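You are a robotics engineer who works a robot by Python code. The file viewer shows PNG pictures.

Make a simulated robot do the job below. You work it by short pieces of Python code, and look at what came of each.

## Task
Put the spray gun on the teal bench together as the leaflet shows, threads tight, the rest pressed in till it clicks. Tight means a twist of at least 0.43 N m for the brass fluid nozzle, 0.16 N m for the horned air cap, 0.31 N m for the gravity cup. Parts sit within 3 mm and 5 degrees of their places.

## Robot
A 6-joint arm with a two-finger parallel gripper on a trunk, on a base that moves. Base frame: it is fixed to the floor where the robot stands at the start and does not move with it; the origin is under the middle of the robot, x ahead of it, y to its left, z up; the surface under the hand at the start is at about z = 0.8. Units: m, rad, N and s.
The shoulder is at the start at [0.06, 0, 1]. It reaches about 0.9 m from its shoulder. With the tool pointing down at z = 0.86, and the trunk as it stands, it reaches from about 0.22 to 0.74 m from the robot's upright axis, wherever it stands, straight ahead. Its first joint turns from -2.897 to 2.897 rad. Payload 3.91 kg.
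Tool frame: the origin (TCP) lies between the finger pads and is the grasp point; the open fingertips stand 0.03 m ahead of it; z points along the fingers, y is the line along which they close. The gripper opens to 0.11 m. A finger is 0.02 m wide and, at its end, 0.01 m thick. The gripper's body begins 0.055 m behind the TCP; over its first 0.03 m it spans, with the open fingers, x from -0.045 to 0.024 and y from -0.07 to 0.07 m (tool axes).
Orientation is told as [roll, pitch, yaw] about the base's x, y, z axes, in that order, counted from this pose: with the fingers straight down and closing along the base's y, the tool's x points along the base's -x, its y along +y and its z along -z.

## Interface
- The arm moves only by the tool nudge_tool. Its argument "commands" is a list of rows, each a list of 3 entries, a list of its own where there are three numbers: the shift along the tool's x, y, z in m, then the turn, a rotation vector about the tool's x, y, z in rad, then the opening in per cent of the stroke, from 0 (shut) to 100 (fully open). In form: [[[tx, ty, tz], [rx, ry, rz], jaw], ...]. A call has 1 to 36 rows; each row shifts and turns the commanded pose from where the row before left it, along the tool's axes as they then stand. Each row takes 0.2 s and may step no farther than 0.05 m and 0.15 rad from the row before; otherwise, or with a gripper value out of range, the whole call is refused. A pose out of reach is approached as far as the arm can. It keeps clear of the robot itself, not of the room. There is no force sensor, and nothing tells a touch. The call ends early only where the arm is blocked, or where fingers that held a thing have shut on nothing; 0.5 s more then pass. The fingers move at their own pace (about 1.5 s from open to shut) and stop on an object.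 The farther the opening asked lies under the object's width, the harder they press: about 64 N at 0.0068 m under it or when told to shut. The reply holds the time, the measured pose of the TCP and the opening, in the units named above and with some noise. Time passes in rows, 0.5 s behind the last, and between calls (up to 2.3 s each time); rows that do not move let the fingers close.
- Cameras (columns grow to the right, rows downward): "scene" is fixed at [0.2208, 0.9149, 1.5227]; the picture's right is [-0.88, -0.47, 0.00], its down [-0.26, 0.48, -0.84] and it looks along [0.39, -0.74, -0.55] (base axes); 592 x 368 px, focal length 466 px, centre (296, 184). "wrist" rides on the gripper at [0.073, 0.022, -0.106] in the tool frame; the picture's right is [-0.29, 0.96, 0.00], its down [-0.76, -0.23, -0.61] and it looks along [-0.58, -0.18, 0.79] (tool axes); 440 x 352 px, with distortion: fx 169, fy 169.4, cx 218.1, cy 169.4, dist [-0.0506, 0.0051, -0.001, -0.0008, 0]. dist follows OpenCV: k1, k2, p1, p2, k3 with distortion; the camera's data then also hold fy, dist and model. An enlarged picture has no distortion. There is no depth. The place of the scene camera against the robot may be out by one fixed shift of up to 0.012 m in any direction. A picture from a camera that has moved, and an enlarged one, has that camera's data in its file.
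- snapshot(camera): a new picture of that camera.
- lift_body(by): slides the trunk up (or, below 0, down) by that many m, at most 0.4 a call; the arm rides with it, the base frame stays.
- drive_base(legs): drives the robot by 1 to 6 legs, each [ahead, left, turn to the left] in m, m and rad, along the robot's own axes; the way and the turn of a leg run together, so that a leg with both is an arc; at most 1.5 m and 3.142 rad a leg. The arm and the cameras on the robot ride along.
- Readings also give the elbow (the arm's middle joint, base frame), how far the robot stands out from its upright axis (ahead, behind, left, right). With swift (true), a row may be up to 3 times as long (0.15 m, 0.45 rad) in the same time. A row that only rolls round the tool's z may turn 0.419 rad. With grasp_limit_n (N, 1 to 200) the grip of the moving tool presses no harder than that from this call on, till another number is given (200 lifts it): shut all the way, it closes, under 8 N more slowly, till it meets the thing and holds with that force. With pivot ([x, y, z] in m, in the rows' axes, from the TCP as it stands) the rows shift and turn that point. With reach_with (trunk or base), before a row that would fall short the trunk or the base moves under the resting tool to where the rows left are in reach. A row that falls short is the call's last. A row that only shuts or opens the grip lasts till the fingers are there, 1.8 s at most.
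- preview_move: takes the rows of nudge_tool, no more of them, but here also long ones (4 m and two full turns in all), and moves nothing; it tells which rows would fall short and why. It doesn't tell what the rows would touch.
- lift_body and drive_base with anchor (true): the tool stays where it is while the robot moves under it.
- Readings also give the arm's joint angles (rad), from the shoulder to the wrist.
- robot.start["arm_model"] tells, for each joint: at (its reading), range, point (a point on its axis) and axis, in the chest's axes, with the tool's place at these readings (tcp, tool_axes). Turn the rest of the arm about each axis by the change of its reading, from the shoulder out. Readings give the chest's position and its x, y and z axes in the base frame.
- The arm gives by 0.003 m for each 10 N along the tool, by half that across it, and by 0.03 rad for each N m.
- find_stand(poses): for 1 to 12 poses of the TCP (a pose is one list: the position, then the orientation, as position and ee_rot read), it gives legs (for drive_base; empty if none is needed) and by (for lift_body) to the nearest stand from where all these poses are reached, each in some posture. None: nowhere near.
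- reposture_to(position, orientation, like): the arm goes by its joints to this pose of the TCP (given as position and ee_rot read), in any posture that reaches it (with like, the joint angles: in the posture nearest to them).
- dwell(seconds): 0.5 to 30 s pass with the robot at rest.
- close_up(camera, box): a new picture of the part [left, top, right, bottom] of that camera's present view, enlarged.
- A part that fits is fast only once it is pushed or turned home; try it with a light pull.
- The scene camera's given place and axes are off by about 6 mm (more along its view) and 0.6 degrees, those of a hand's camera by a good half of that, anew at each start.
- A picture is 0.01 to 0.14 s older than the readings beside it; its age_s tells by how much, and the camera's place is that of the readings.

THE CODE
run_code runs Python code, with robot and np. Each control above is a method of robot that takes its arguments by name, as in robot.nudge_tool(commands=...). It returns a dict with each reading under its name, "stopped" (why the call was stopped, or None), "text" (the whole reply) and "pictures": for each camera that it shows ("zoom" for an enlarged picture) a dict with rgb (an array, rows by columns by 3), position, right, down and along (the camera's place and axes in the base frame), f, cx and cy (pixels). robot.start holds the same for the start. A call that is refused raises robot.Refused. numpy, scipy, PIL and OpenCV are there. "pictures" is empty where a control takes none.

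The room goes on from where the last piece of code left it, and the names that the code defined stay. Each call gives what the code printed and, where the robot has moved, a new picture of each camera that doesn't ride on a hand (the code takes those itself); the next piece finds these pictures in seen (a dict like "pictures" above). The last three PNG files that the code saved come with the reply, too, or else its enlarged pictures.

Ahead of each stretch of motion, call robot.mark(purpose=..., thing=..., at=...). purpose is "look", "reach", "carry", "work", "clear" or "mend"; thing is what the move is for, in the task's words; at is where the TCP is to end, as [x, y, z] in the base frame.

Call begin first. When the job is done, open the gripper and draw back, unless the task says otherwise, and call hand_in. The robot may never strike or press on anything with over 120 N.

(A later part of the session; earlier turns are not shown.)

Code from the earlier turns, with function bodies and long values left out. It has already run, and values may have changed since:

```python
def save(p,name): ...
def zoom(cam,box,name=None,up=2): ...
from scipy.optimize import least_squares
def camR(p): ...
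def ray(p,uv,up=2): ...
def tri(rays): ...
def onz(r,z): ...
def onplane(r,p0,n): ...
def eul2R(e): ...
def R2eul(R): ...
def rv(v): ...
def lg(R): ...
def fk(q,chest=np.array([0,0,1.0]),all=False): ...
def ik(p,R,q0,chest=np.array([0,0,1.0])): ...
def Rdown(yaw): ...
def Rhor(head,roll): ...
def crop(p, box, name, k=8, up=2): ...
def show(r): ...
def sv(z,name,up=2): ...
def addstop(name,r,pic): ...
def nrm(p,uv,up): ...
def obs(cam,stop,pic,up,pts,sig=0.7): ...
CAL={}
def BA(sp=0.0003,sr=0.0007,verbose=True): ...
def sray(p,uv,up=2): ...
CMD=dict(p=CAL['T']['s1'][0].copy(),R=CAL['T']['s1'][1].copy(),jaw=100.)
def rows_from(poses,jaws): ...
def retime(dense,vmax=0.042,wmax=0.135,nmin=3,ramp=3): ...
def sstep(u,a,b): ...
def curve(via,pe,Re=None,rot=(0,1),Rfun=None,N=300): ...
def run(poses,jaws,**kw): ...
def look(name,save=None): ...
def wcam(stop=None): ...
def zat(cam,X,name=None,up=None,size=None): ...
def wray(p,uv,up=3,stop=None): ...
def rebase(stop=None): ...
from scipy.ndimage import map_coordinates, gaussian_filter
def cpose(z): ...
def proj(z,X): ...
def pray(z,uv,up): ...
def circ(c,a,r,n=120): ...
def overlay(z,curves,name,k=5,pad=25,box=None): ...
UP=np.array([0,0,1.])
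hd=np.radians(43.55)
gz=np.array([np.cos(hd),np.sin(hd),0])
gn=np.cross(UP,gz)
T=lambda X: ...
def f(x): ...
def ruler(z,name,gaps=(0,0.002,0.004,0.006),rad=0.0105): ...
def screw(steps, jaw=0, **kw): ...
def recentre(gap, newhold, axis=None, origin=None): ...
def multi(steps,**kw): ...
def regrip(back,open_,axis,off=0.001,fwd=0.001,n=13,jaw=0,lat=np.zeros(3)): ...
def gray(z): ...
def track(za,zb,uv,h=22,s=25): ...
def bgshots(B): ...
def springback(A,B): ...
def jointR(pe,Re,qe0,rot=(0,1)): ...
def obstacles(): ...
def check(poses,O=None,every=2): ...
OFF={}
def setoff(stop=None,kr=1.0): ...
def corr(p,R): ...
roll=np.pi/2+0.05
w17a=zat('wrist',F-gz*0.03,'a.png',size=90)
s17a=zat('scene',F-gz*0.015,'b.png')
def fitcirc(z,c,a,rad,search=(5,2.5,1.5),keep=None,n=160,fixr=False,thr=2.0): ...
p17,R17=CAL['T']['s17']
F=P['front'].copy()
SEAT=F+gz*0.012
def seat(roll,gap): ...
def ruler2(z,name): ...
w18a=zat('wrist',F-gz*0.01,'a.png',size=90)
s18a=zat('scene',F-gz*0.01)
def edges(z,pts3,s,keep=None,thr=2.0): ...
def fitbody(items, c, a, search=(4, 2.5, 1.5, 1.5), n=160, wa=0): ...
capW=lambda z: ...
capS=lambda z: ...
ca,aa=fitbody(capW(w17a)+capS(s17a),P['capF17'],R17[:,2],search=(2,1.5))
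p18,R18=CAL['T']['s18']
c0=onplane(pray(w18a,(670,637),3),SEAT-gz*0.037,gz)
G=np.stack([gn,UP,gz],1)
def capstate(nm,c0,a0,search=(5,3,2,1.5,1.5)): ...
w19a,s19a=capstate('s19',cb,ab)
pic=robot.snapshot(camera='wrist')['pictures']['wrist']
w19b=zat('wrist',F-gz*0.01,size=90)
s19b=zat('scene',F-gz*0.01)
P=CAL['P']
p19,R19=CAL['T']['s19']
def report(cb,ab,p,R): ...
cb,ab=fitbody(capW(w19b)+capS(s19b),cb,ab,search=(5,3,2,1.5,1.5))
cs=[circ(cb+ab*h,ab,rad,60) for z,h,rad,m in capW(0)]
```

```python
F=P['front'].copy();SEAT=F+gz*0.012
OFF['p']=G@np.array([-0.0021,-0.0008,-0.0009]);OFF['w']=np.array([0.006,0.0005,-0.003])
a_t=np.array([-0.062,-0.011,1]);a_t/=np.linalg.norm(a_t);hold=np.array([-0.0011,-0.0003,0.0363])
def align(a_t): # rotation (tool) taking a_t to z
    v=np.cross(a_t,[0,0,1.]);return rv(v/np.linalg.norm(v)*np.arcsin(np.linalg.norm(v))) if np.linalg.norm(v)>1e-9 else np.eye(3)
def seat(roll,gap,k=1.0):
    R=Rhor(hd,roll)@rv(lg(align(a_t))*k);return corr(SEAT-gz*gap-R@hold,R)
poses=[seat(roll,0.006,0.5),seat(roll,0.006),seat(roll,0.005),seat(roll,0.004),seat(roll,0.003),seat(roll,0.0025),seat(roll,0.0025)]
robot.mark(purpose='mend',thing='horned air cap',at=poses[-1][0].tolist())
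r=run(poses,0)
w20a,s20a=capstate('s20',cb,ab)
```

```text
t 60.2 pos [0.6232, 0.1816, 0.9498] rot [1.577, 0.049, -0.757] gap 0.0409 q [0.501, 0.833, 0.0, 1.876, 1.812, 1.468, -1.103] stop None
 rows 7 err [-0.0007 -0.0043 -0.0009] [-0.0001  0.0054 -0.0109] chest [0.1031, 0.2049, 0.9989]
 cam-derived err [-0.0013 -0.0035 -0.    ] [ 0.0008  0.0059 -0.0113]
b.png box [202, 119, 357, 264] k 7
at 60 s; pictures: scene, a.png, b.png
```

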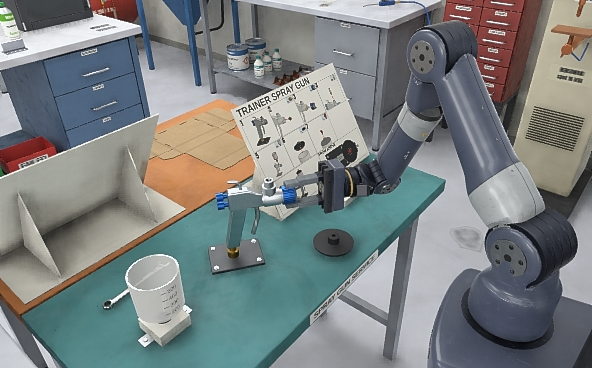

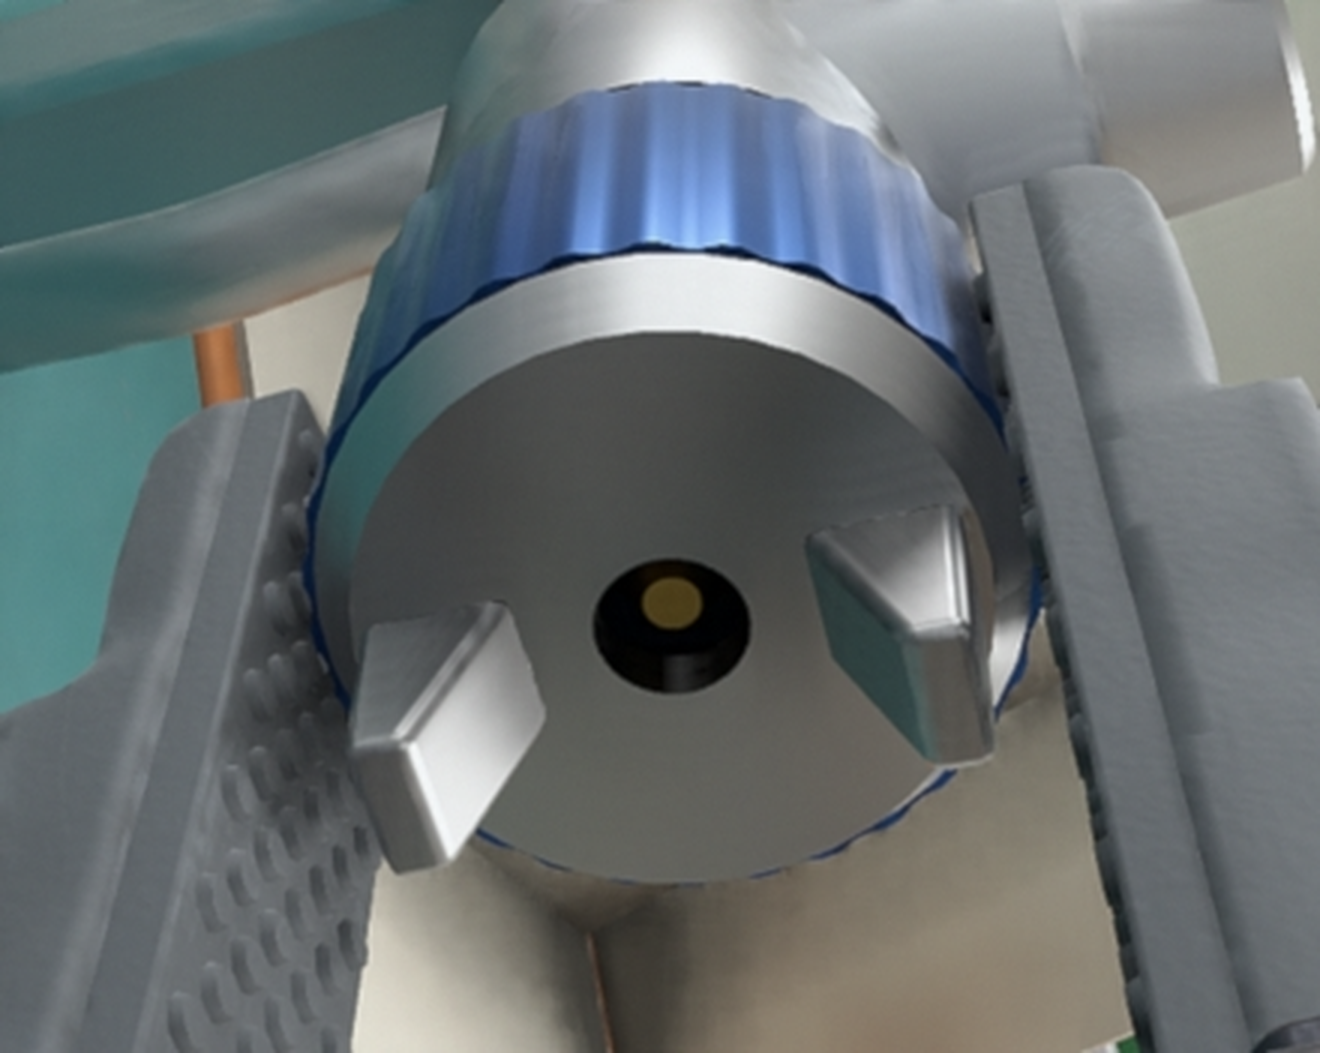

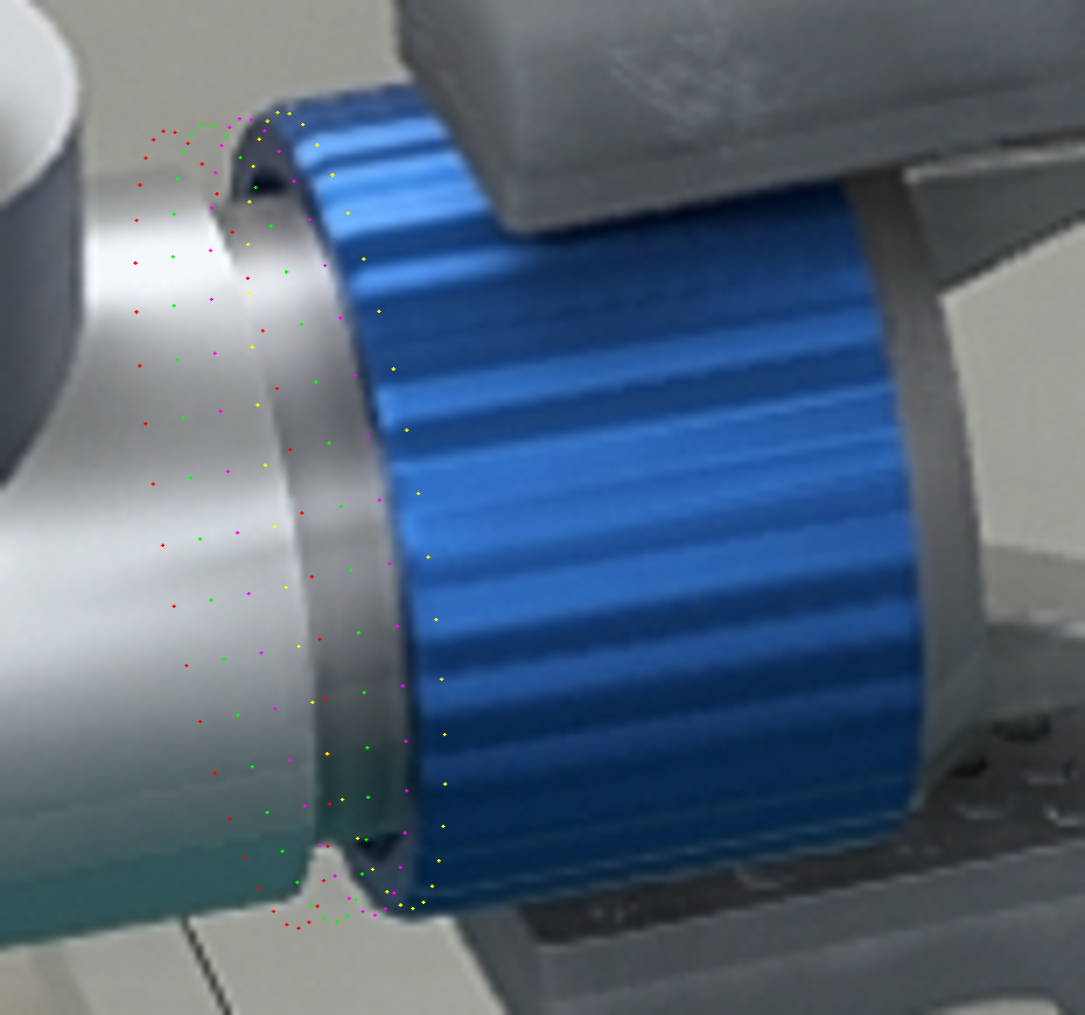

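```python
obs('s','s20',s20a,1,{('F',1,1):(202+512/7,119+235/7),('F',1,-1):(202+543/7,119+946/7)},1.5)
obs('w','s20',w20a,3,{'tipOn':(672,603),('F',1,-1):(299,388),('F',1,1):(967,197)},1.0)
BA(0.0008,0.0012,verbose=False);P=CAL['P'];p20,R20=CAL['T']['s20']
cb,ab=fitbody(capW(w20a)+capS(s20a),p20+R20@(hold-0.03*a_t),R20@a_t,search=(4,3,2,1.5,1.5));report(cb,ab,p20,R20)
cs=[circ(cb+ab*h,ab,rad,60) for z,h,rad,m in capW(0)];overlay(w20a,cs,'a.png');overlay(s20a,cs,'b.png')
print(P['front']-F, G.T@(p20-CMD['p']))
```

```text
body n [137, 160, 62, 54, 56, 63, 60] med 0.38
tool [0.0005 0.0001 0.0066] [-0.0578 -0.0093  0.9983]
gun frame (left,up,in): front [-0.0002  0.0001 -0.0349] back [-0.0003 -0.0001 -0.0049] axis [-0.0042 -0.0059  1.    ] tcp [-0.001  -0.0001 -0.0415] [0.0531 0.0063 0.9986]
a.png box [79, 1, 368, 319] k 3
b.png box [209, 99, 367, 274] k 6
[ 0.0001 -0.      0.    ] [-0.002  -0.0007 -0.0036]
at 60 s; pictures: a.png, b.png
```

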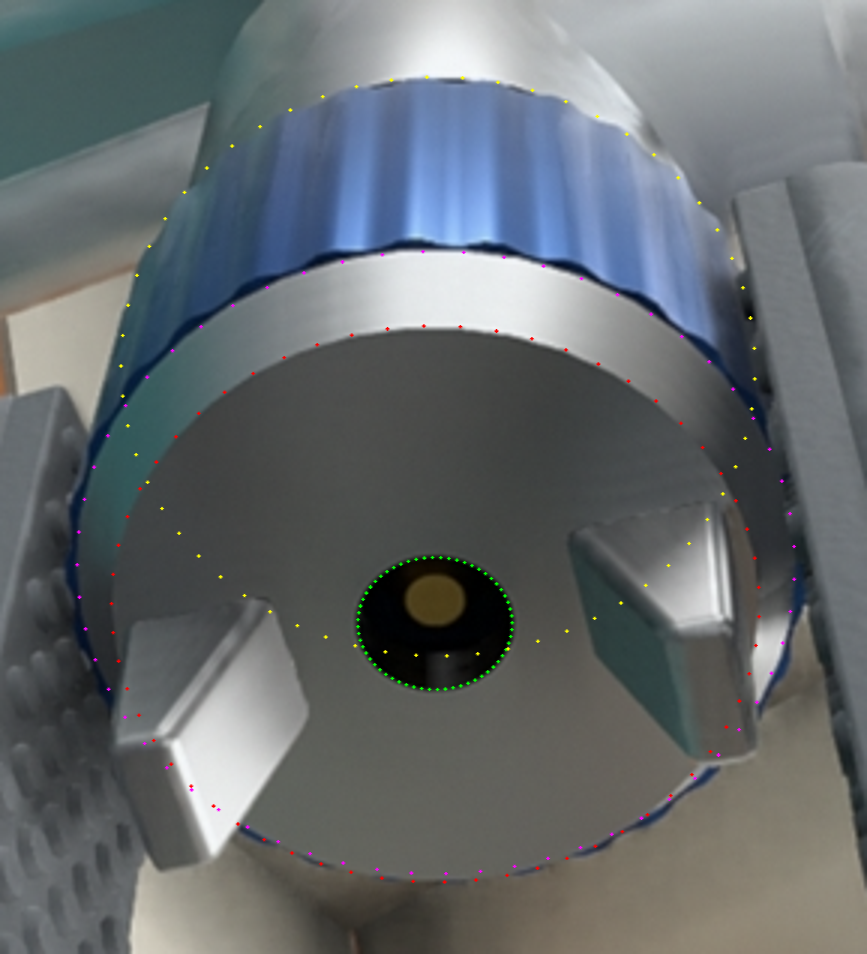

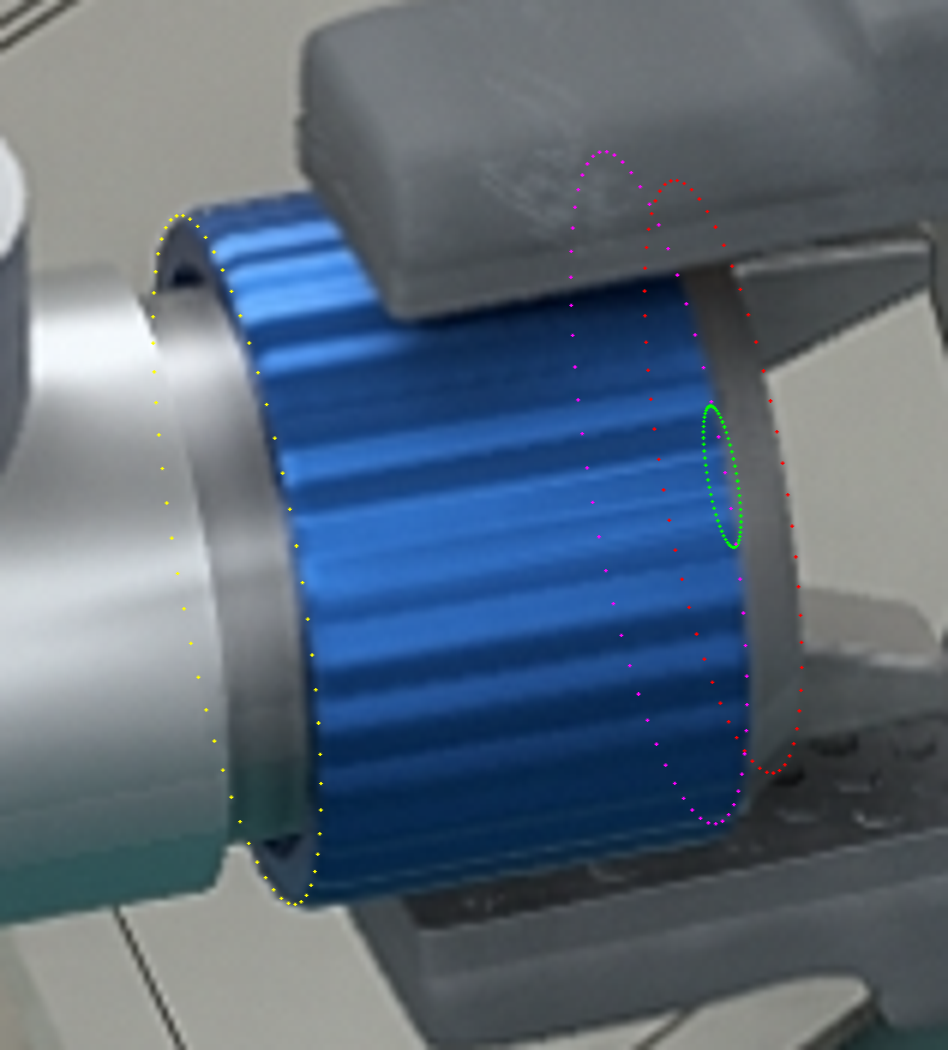

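```python
a_t=np.array([-0.056,-0.007,1]);a_t/=np.linalg.norm(a_t);hold=np.array([-0.001,-0.0002,0.0365])
ang=roll+np.cumsum([0.08]+[0.147]*26+[0.06])
poses=[seat(a,0.0025-0.0004*(a-roll)/4) for a in ang]
print(robot.preview_move(commands=rows_from(poses,[0]*len(poses)))['text'])
robot.mark(purpose='work',thing='horned air cap',at=poses[-1][0].tolist())
r=run(poses,0);roll=ang[-1];print([l for l in r['text'].split('\n') if 'allow' in l])
w21a,s21a=capstate('s21',cb,ab)
```

```text
every row is in reach
t 66.2 pos [0.6218, 0.1828, 0.9503] rot [-1.498, -0.865, 2.239] gap 0.0409 q [0.482, 0.778, 0.0, 1.941, 1.892, 1.379, 2.836] stop None
 rows 28 err [-0.0011 -0.0045 -0.0014] [ 0.0035 -0.0018 -0.0085] chest [0.1034, 0.2049, 0.9989]
["joints allow a turn about the tool's z of: [0.175, -5.76]"]
 cam-derived err [-0.0012 -0.0027 -0.002 ] [ 0.004  -0.0003 -0.008 ]
b.png box [202, 119, 357, 264] k 7
at 66 s; pictures: scene, a.png, b.png
```

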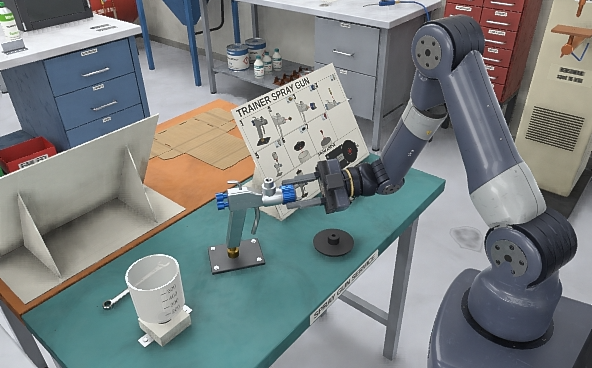

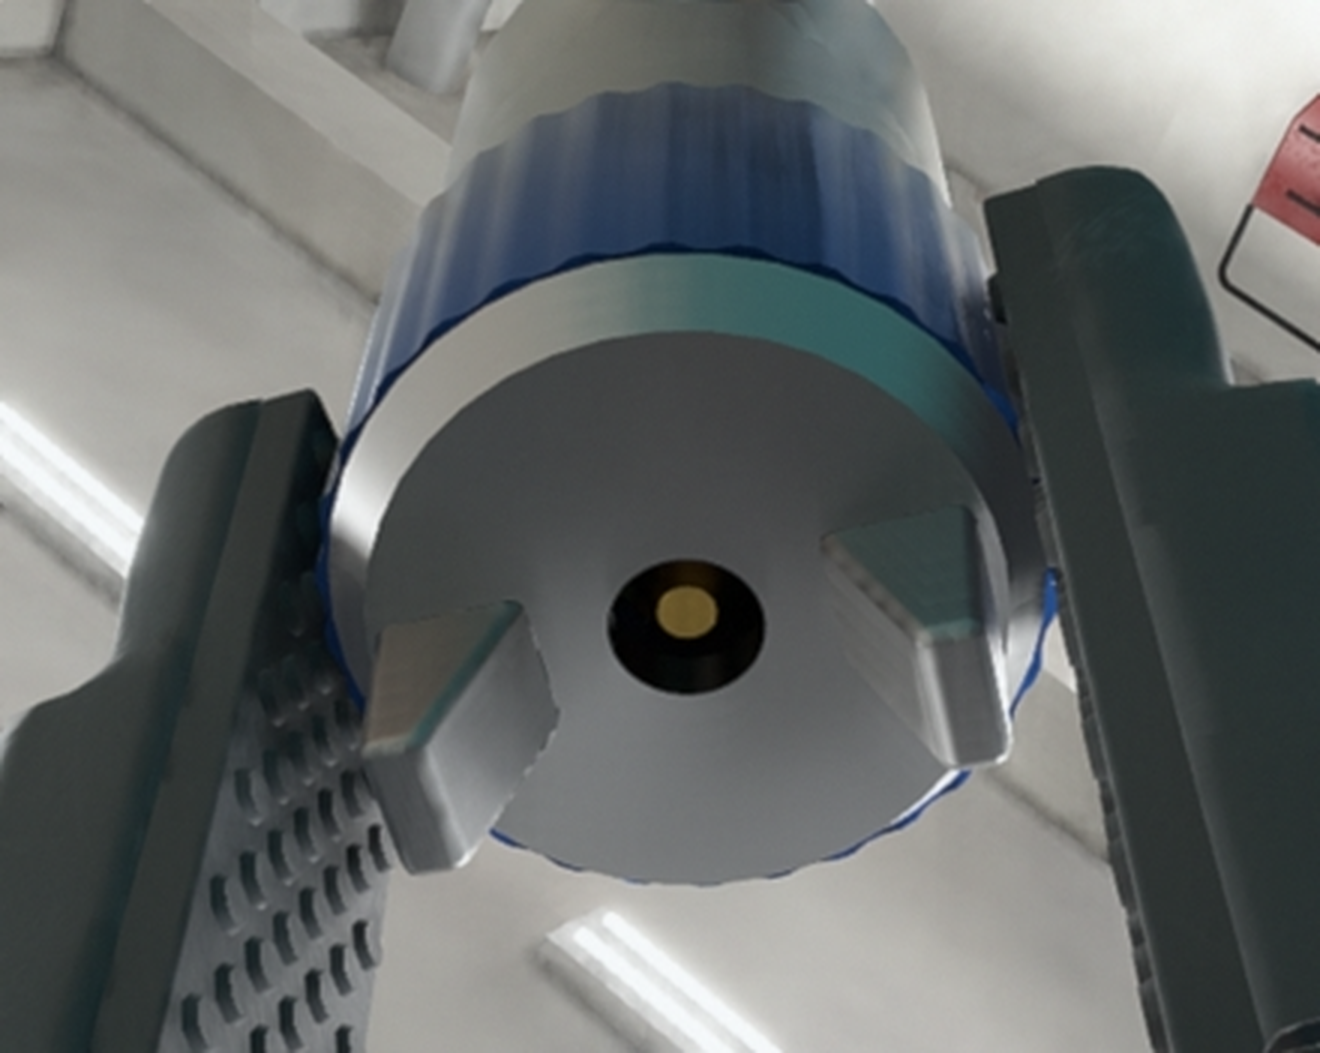

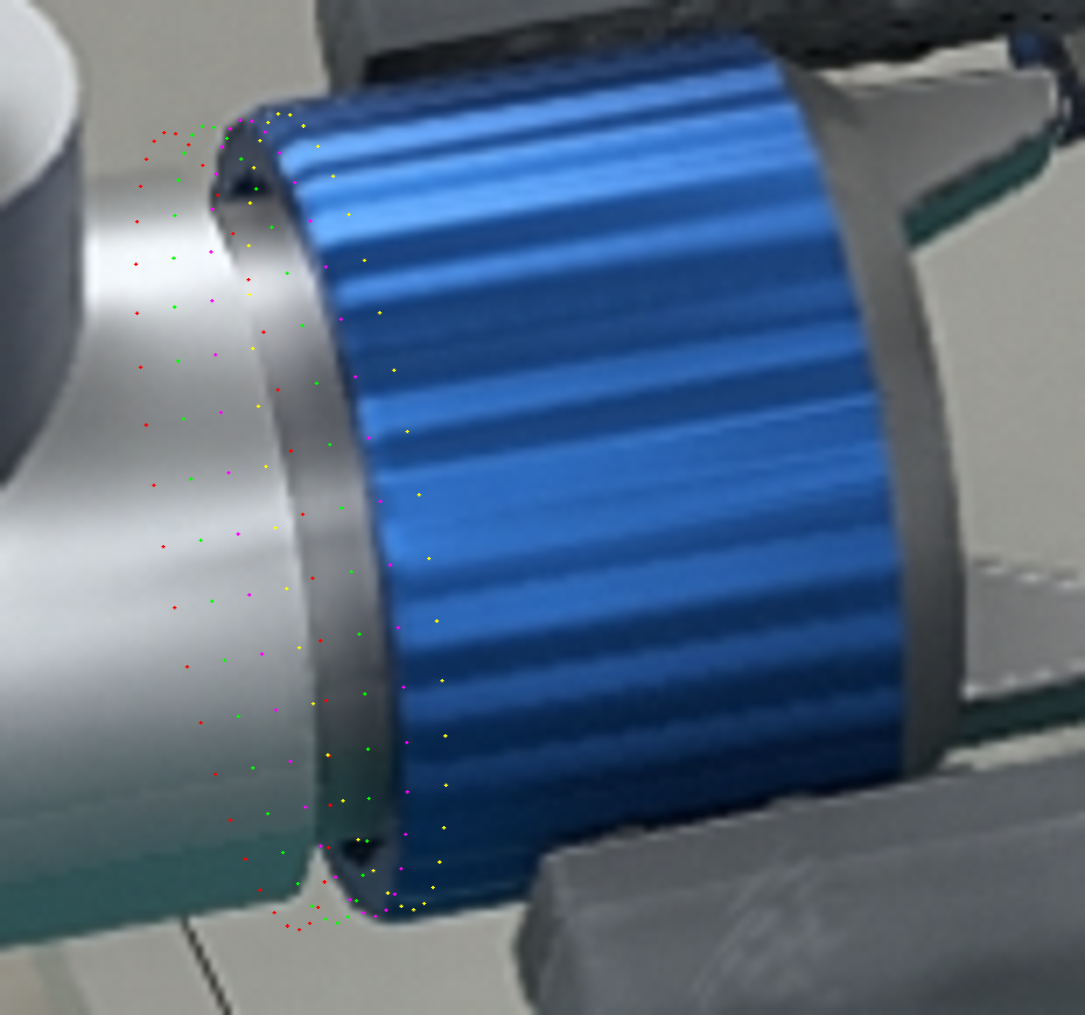

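```python
p_rel=seat(roll,0.0038)
a_t=np.array([0,0,1.]);hold=np.array([0,0,0.0368])
def stroke(total,g0,g1,n=None,last=0.14):
    s=np.sign(total);n=n or int(np.ceil((abs(total)-0.135-last)/0.41))
    inc=[0.135]+[(abs(total)-0.135-last)/n]*n+[last];a=roll+s*np.cumsum(inc)
    return [seat(x,g0) for x in a[:-1]]+[seat(a[-1],g1)],a[-1]
robot.mark(purpose='work',thing='horned air cap',at=seat(0,0.0025)[0].tolist())
back,roll=stroke(-5.7,0.0038,0.0038)
fwd,roll=stroke(5.75,0.0030,0.0024)
poses=[p_rel,p_rel]+back+[back[-1]]*2+fwd;jaws=[0,47]+[47]*len(back)+[47,0]+[0]*len(fwd)
print(len(poses),rows_from(poses,jaws)[:5])
r=run(poses,jaws)
w22a,s22a=capstate('s22',cb,ab)
```

```text
36 [[[9.6e-05, 2e-05, -0.001693], [0.0, 0.0, 0.0], 0.0], [[0.0, 0.0, 0.0], [0.0, 0.0, 0.0], 47.0], [[0.001057, 6.3e-05, -0.00024], [0.010758, -0.055384, -0.134964], 47.0], [[0.0, 0.0, 0.0], [0.0, 0.0, -0.3875], 47.0], [[0.0, 0.0, 0.0], [-0.0, -0.0, -0.3875], 47.0]]
t 75.0 pos [0.6221, 0.1845, 0.9512] rot [-1.574, -0.918, 2.331] gap 0.0405 q [0.483, 0.815, 0.0, 1.915, 1.878, 1.442, 2.88] stop None
 rows 36 err [-0.0008 -0.0019  0.0004] [ 0.0056 -0.0026 -0.0054] chest [0.1036, 0.207, 0.9999]
 cam-derived err [-0.0009 -0.0017 -0.0001] [ 0.0045 -0.0048 -0.0055]
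b.png box [202, 119, 357, 264] k 7
at 75 s; pictures: scene, a.png, b.png
```

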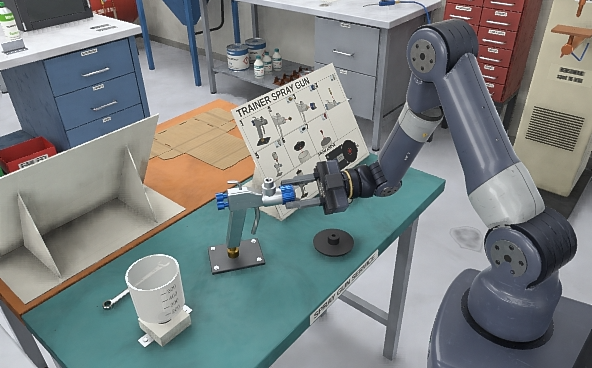

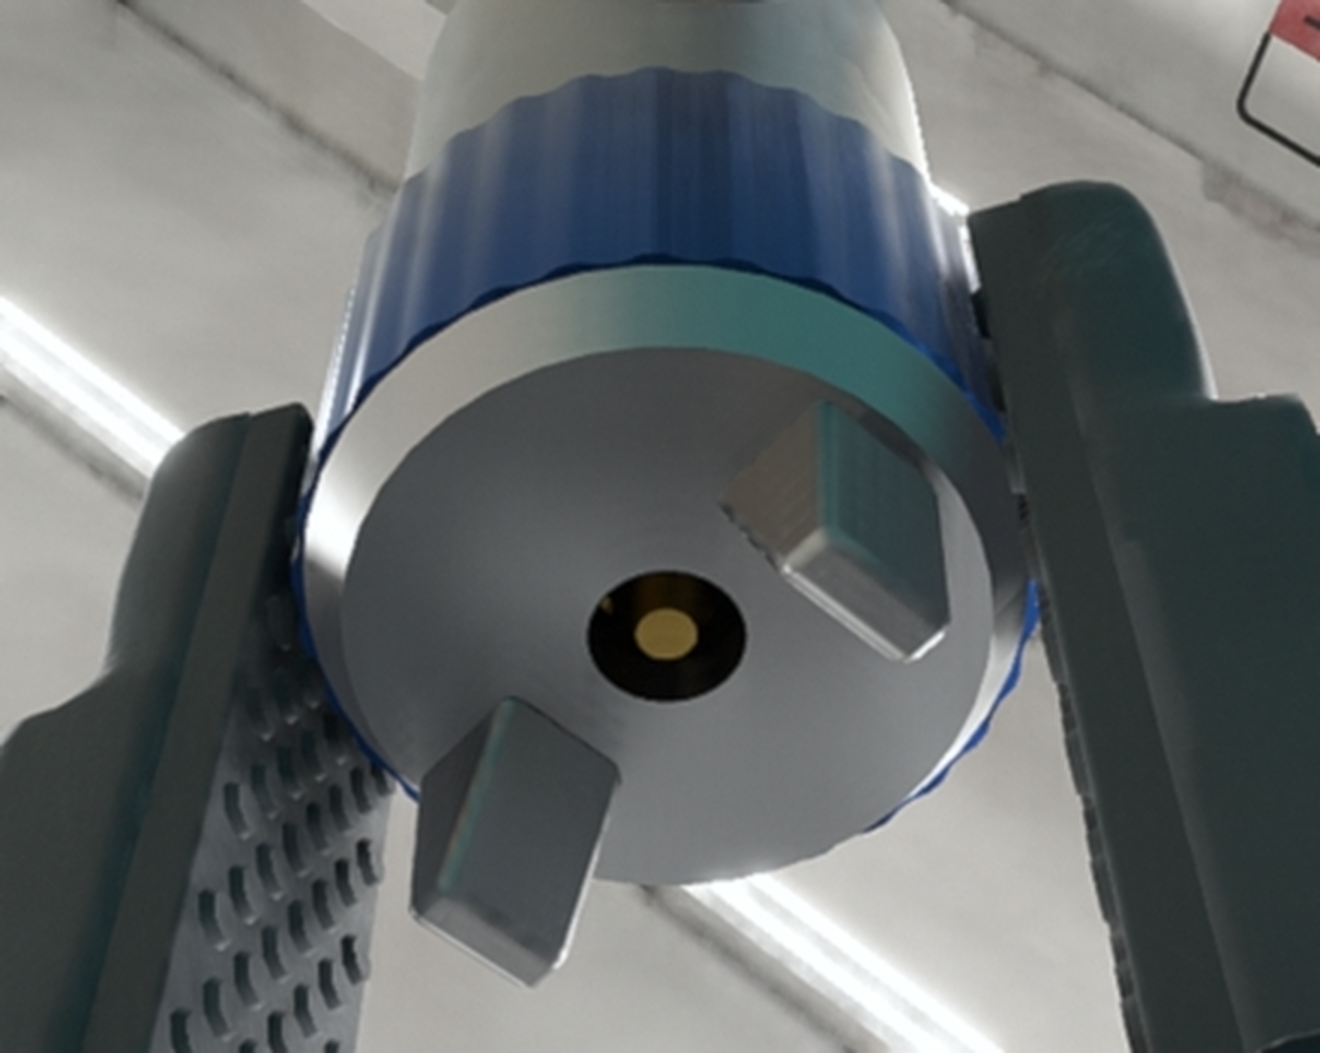

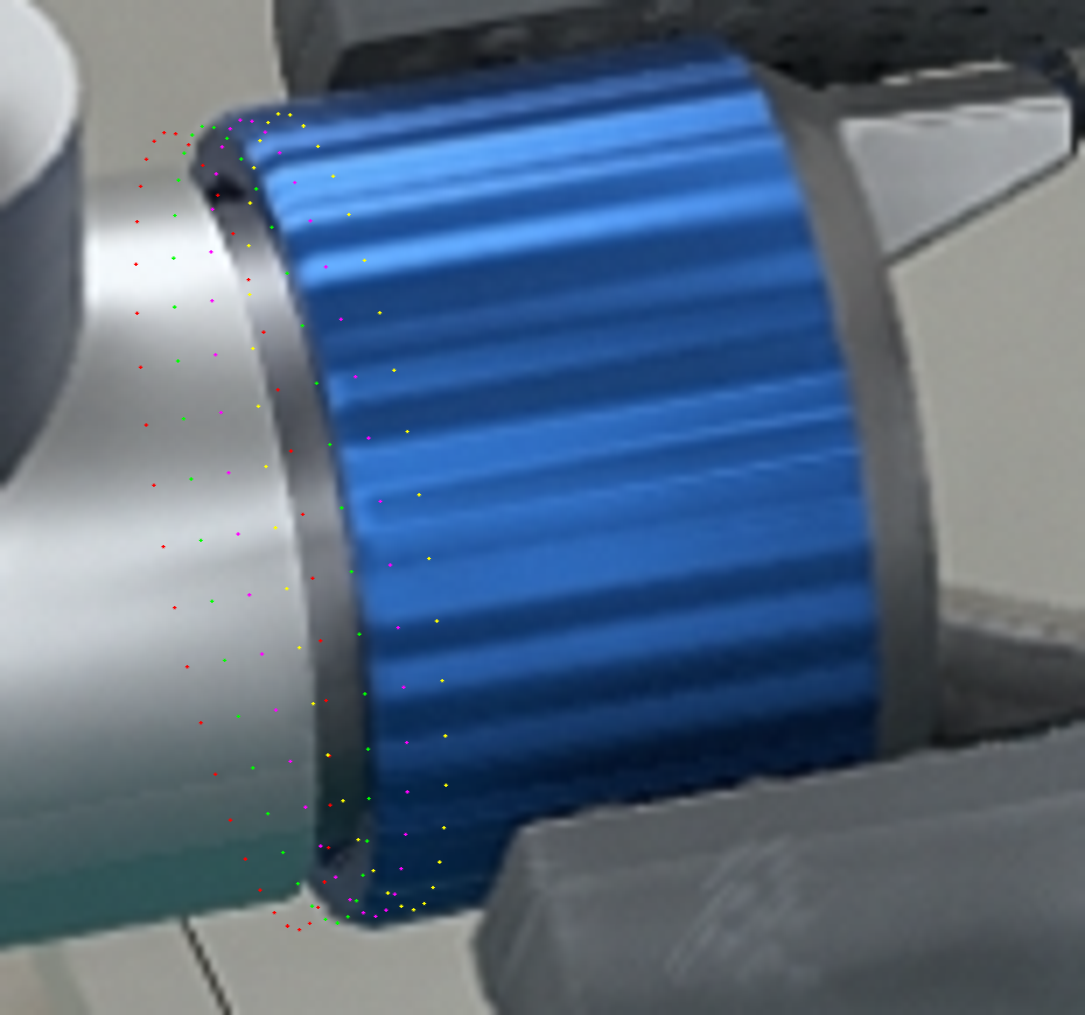

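```python
cur=(CMD['p'].copy(),CMD['R'].copy())
back,roll=stroke(-5.7,0.0024,0.0024)
fwd,roll=stroke(5.7,0.0017,0.0011)
poses=[cur]+back+[back[-1]]*2+fwd;jaws=[47]+[47]*len(back)+[47,0]+[0]*len(fwd)
robot.mark(purpose='work',thing='horned air cap',at=poses[-1][0].tolist())
r=run(poses,jaws,grasp_limit_n=16)
w23a,s23a=capstate('s23',cb,ab)
```

```text
t 83.6 pos [0.6249, 0.1865, 0.9502] rot [-1.565, -0.92, 2.323] gap 0.0409 q [0.482, 0.813, 0.0, 1.913, 1.878, 1.435, 2.885] stop None
 rows 35 err [ 0.0011 -0.0008 -0.0006] [ 0.0033  0.0028 -0.0063] chest [0.1038, 0.2071, 0.9998]
 cam-derived err [ 0.0009 -0.0007 -0.001 ] [ 0.0028  0.0029 -0.0055]
b.png box [202, 119, 357, 264] k 7
at 84 s; pictures: scene, a.png, b.png
```

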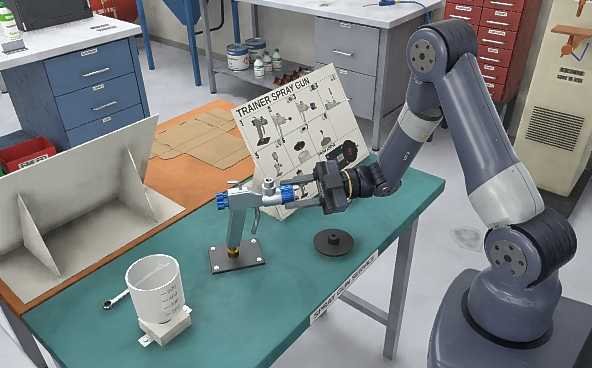

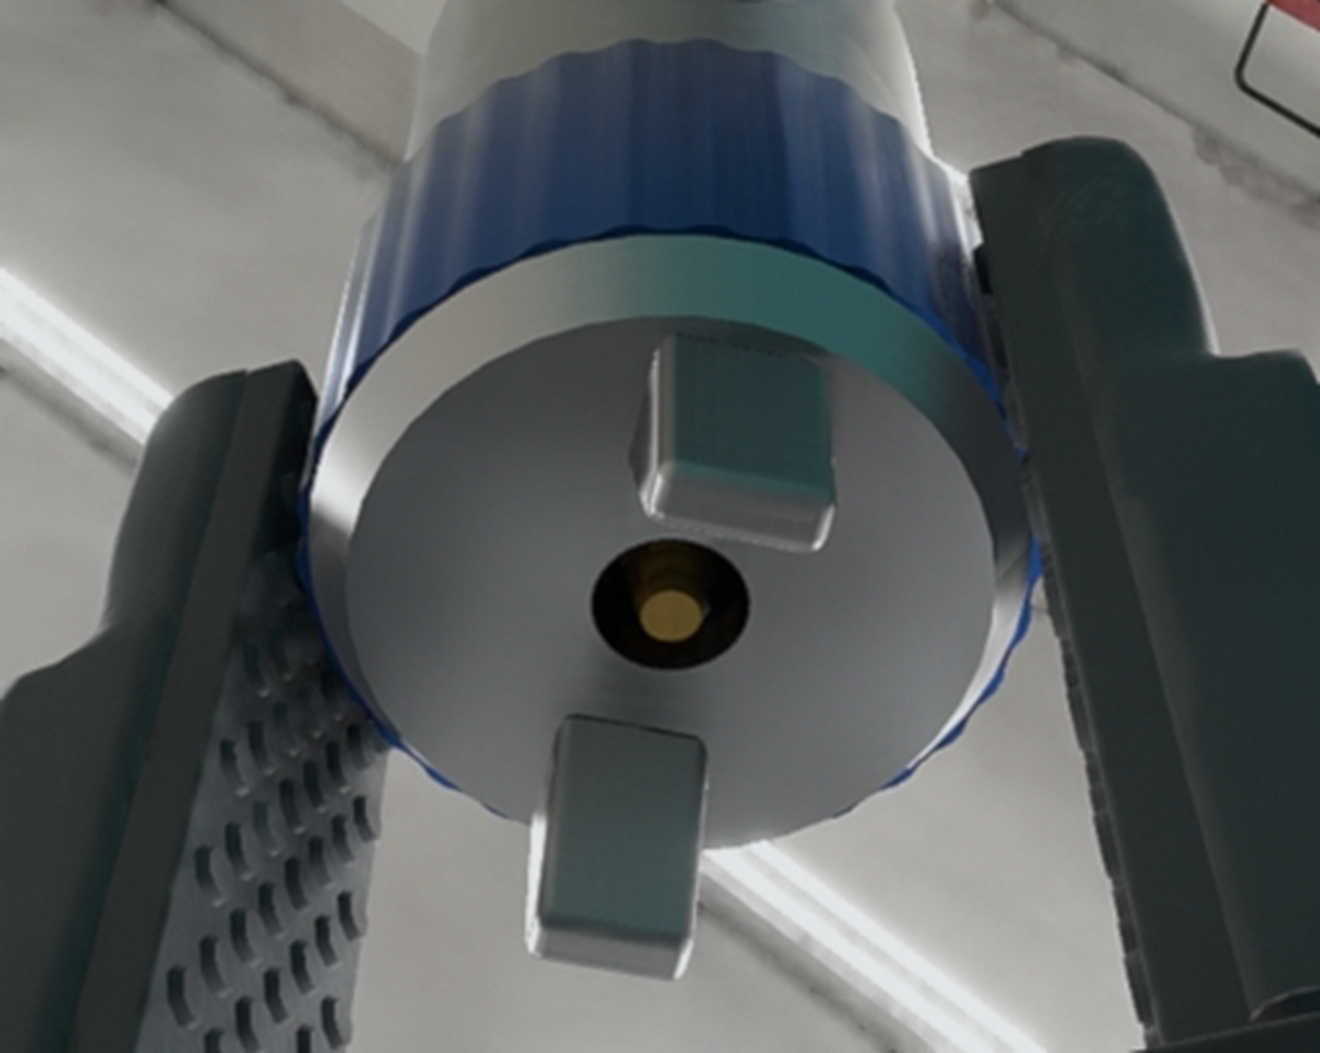

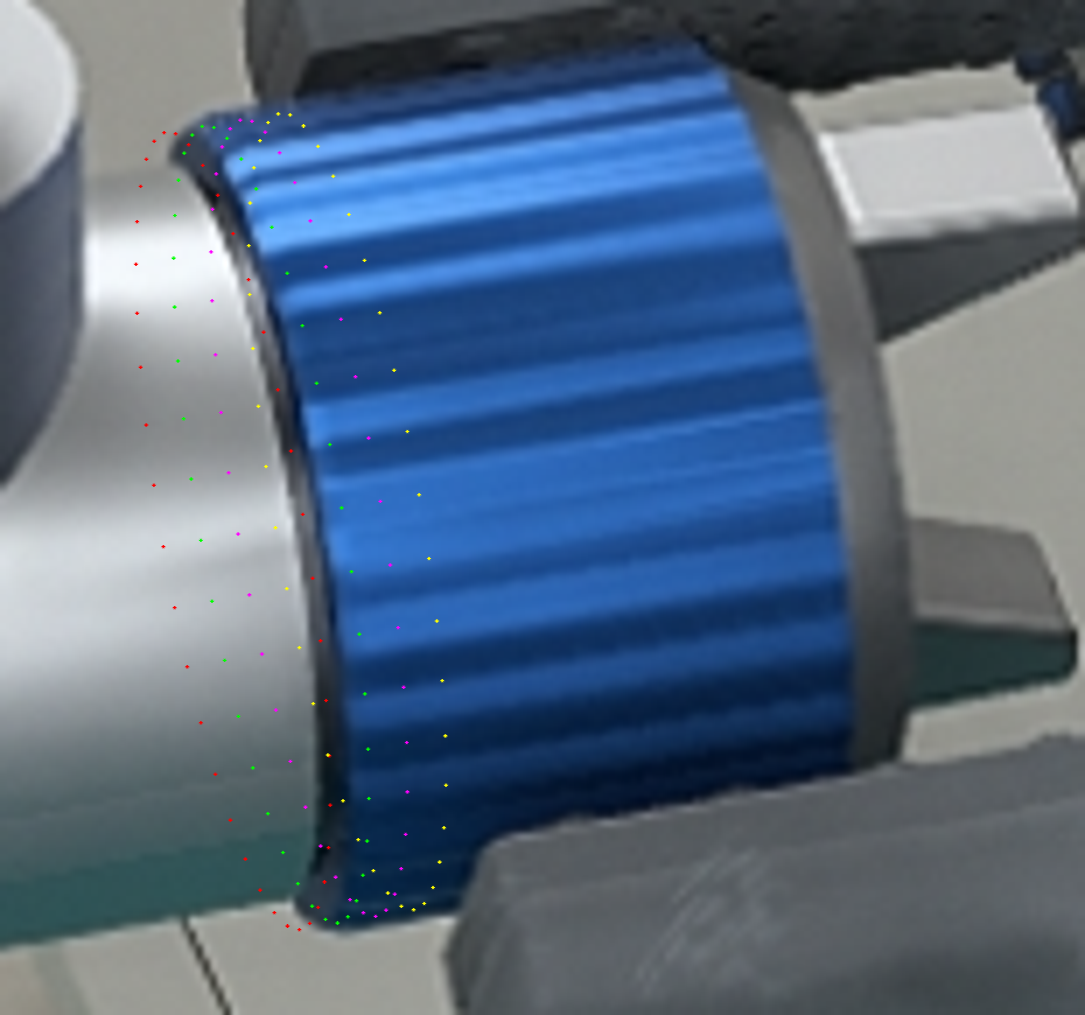

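```python
cur=(CMD['p'].copy(),CMD['R'].copy())
back,roll=stroke(-5.4,0.0013,0.0013)
fwd,roll=stroke(3.45,0.0008,0.0004,n=10,last=0.12)
poses=[cur]+back+[back[-1]]*2+fwd;jaws=[47]+[47]*len(back)+[47,0]+[0]*len(fwd)
robot.mark(purpose='work',thing='horned air cap',at=poses[-1][0].tolist())
r=run(poses,jaws)
w24a,s24a=capstate('s24',cb,ab)
print(roll,'roll err',lg(eul2R(r['ee_rot'])@CMD['R'].T)@gz,r['joint angles'][6]-roll)
```

```text
t 91.3 pos [0.6253, 0.1855, 0.951] rot [-1.564, 1.036, 2.334] gap 0.0409 q [0.48, 0.812, 0.0, 1.908, 1.878, 1.433, 0.934] stop None
 rows 30 err [ 0.001  -0.0023  0.0002] [-0.001  -0.0014 -0.0057] chest [0.1034, 0.2066, 0.9999]
 cam-derived err [ 0.0019 -0.0025 -0.    ] [-0.     -0.0004 -0.0056]
b.png box [202, 119, 357, 264] k 7
3.682796326794894 roll err -0.0017299323324428757 -2.748796326794894
at 91 s; pictures: scene, a.png, b.png
```

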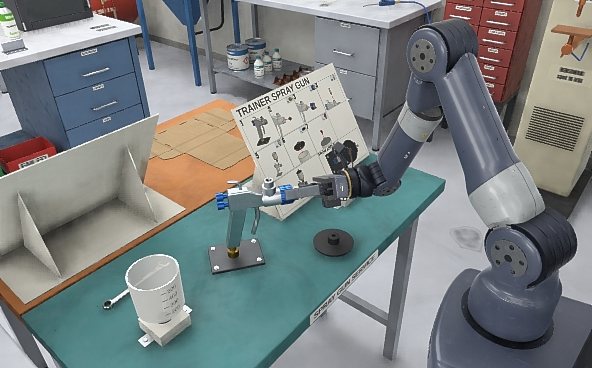

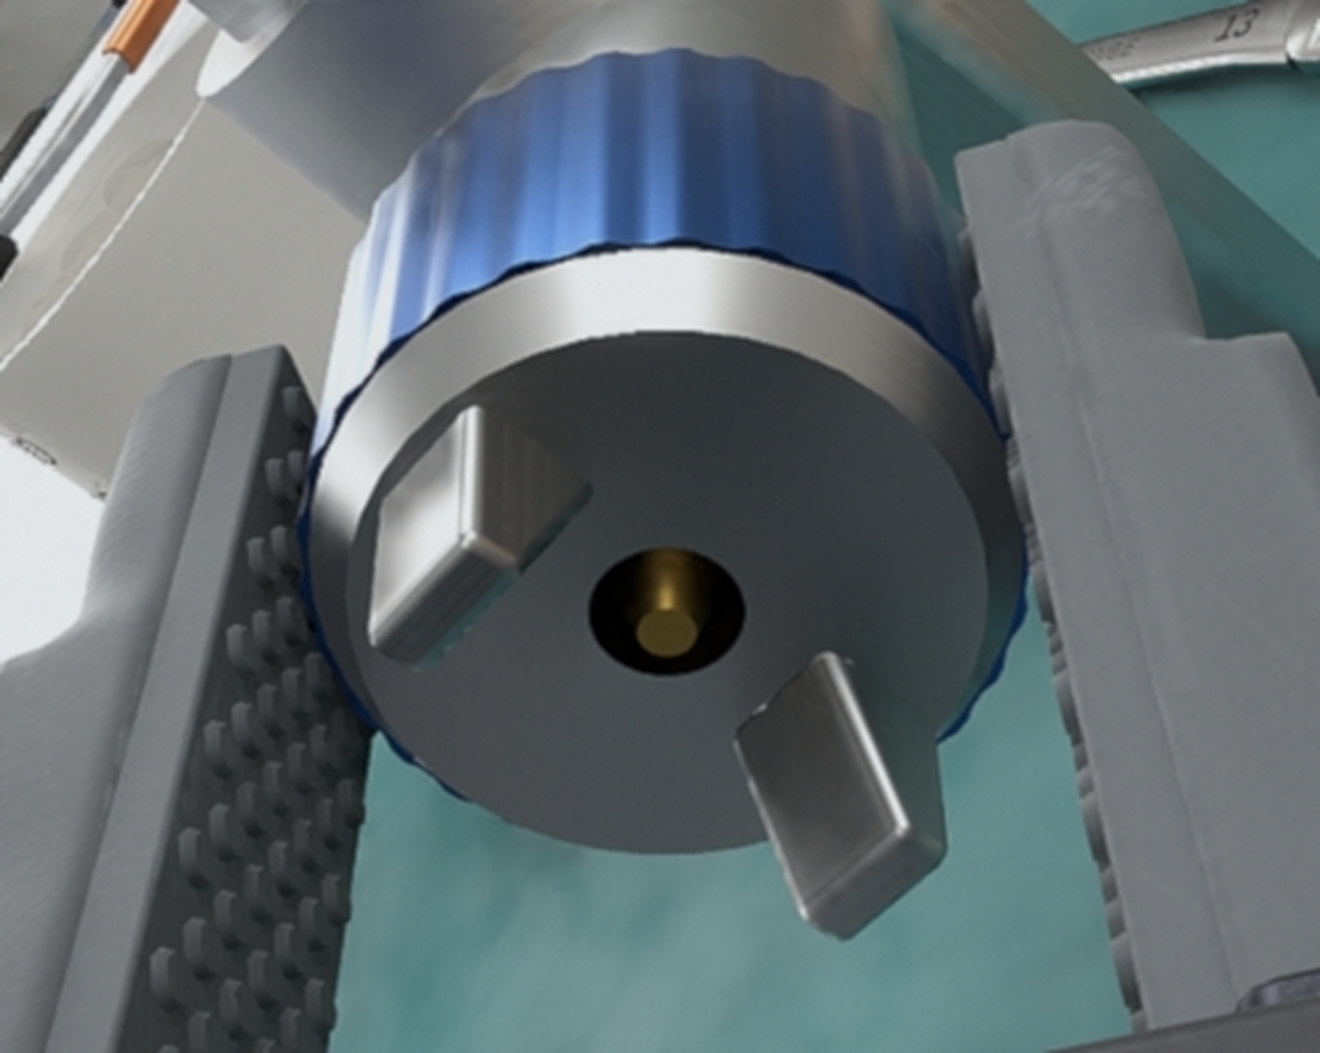

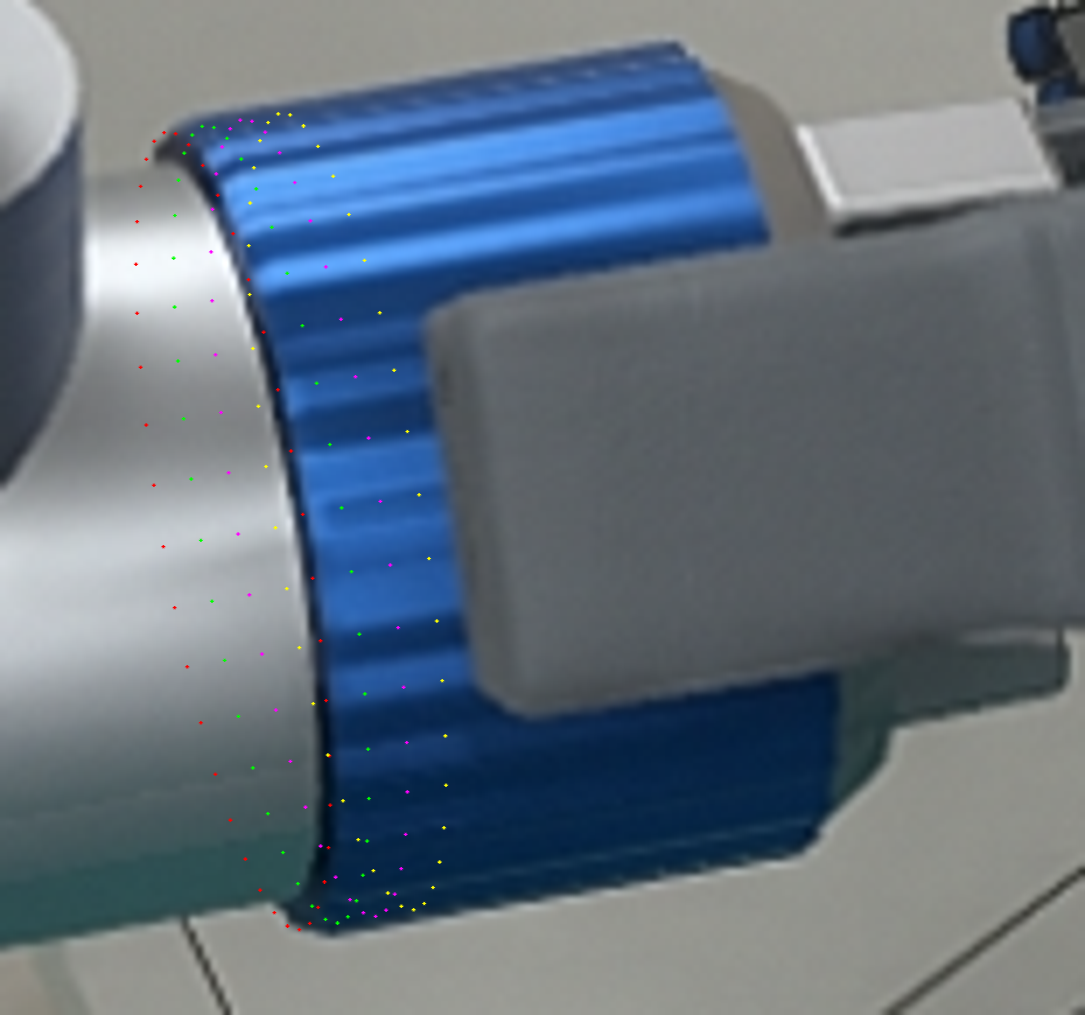

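```python
def tray_(z,uv,up,zt):
    d=CAL['MR']@np.r_[nrm(z,uv,up),1];o=CAL['Mp'];return o+d*(zt-o[2])/d[2]
def hornang(z,a,b,zt=-0.0058):
    d=tray_(z,b,3,zt)-tray_(z,a,3,zt);return np.degrees(np.arctan2(d[1],d[0]))%180,np.linalg.norm(d)
print(hornang(w21a,(415,812),(965,700)),hornang(w22a,(500,910),(868,595)),hornang(w23a,(610,955),(742,515)),hornang(w24a,(448,600),(872,885)))
print([(90+np.degrees(x))%180 for x in (0,5.7,11.4,16.8)], 'world horn angle from vertical',(hornang(w24a,(448,600),(872,885))[0]+np.degrees(roll)+90)%180-90)
```

```text
(np.float64(92.67311125452142), np.float64(0.029289578667486844)) (np.float64(59.90387151928311), np.float64(0.02768051885310523)) (np.float64(30.272253495151592), np.float64(0.029718798881673544)) (np.float64(147.61462690677843), np.float64(0.029185477418097207))
[np.float64(90.0), np.float64(56.585943224569235), np.float64(23.17188644913847), np.float64(152.56909581978312)] world horn angle from vertical -1.3766867615918272
at 91 s; pictures: none, as the robot has not moved
```

```python
cur=(CMD['p'].copy(),CMD['R'].copy())
poses=[cur]+[seat(roll+a,0.0004) for a in (0.05,0.10,0.15)];roll+=0.15
robot.mark(purpose='work',thing='horned air cap',at=poses[-1][0].tolist())
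r=run(poses,0,grasp_limit_n=28)
w25a,s25a=capstate('s25',cb,ab)
print('roll err',lg(eul2R(r['ee_rot'])@CMD['R'].T)@gz,r['joint angles'][6]-roll)
BX=[[100,40,174,99],[20,100,94,159],[30,30,104,89],[0,160,74,219]]
A=bgshots(BX)
robot.mark(purpose='clear',thing='horned air cap',at=CMD['p'].tolist())
r=run([poses[-1]],52)
look('s26');B=bgshots(BX);print('spring',springback(A,B),r['joint angles'][6]-roll)
w26a=zat('wrist',F-gz*0.01,'c.png',size=90)
```

```text
t 92.3 pos [0.6254, 0.1854, 0.9509] rot [-1.566, 0.899, 2.331] gap 0.0406 q [0.48, 0.813, 0.0, 1.909, 1.88, 1.435, 1.07] stop None
 rows 4 err [ 0.0011 -0.0024  0.0001] [-0.0101 -0.0107 -0.0066] chest [0.1036, 0.2067, 0.9999]
 cam-derived err [ 0.0015 -0.0023  0.0002] [-0.0088 -0.011  -0.0065]
b.png box [202, 119, 357, 264] k 7
roll err -0.014725657739006354 -2.762796326794894
t 92.9 pos [0.6234, 0.1871, 0.9503] rot [-1.573, 0.882, 2.333] gap 0.0567 q [0.48, 0.817, 0.0, 1.911, 1.876, 1.443, 1.082] stop None
 rows 1 err [-0.0009 -0.0007 -0.0005] [ 0.0052 -0.0022  0.0008] chest [0.103, 0.207, 0.9996]
 cam-derived err [-0.0013  0.0004 -0.0013] [ 0.0065 -0.0042  0.0037]
spring (array([ 0.0091, -0.0026,  0.016 ]), 72, np.float64(0.00025033927201850714)) -2.7507963267948936
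at 93 s; pictures: scene, a.png, b.png, c.png
```

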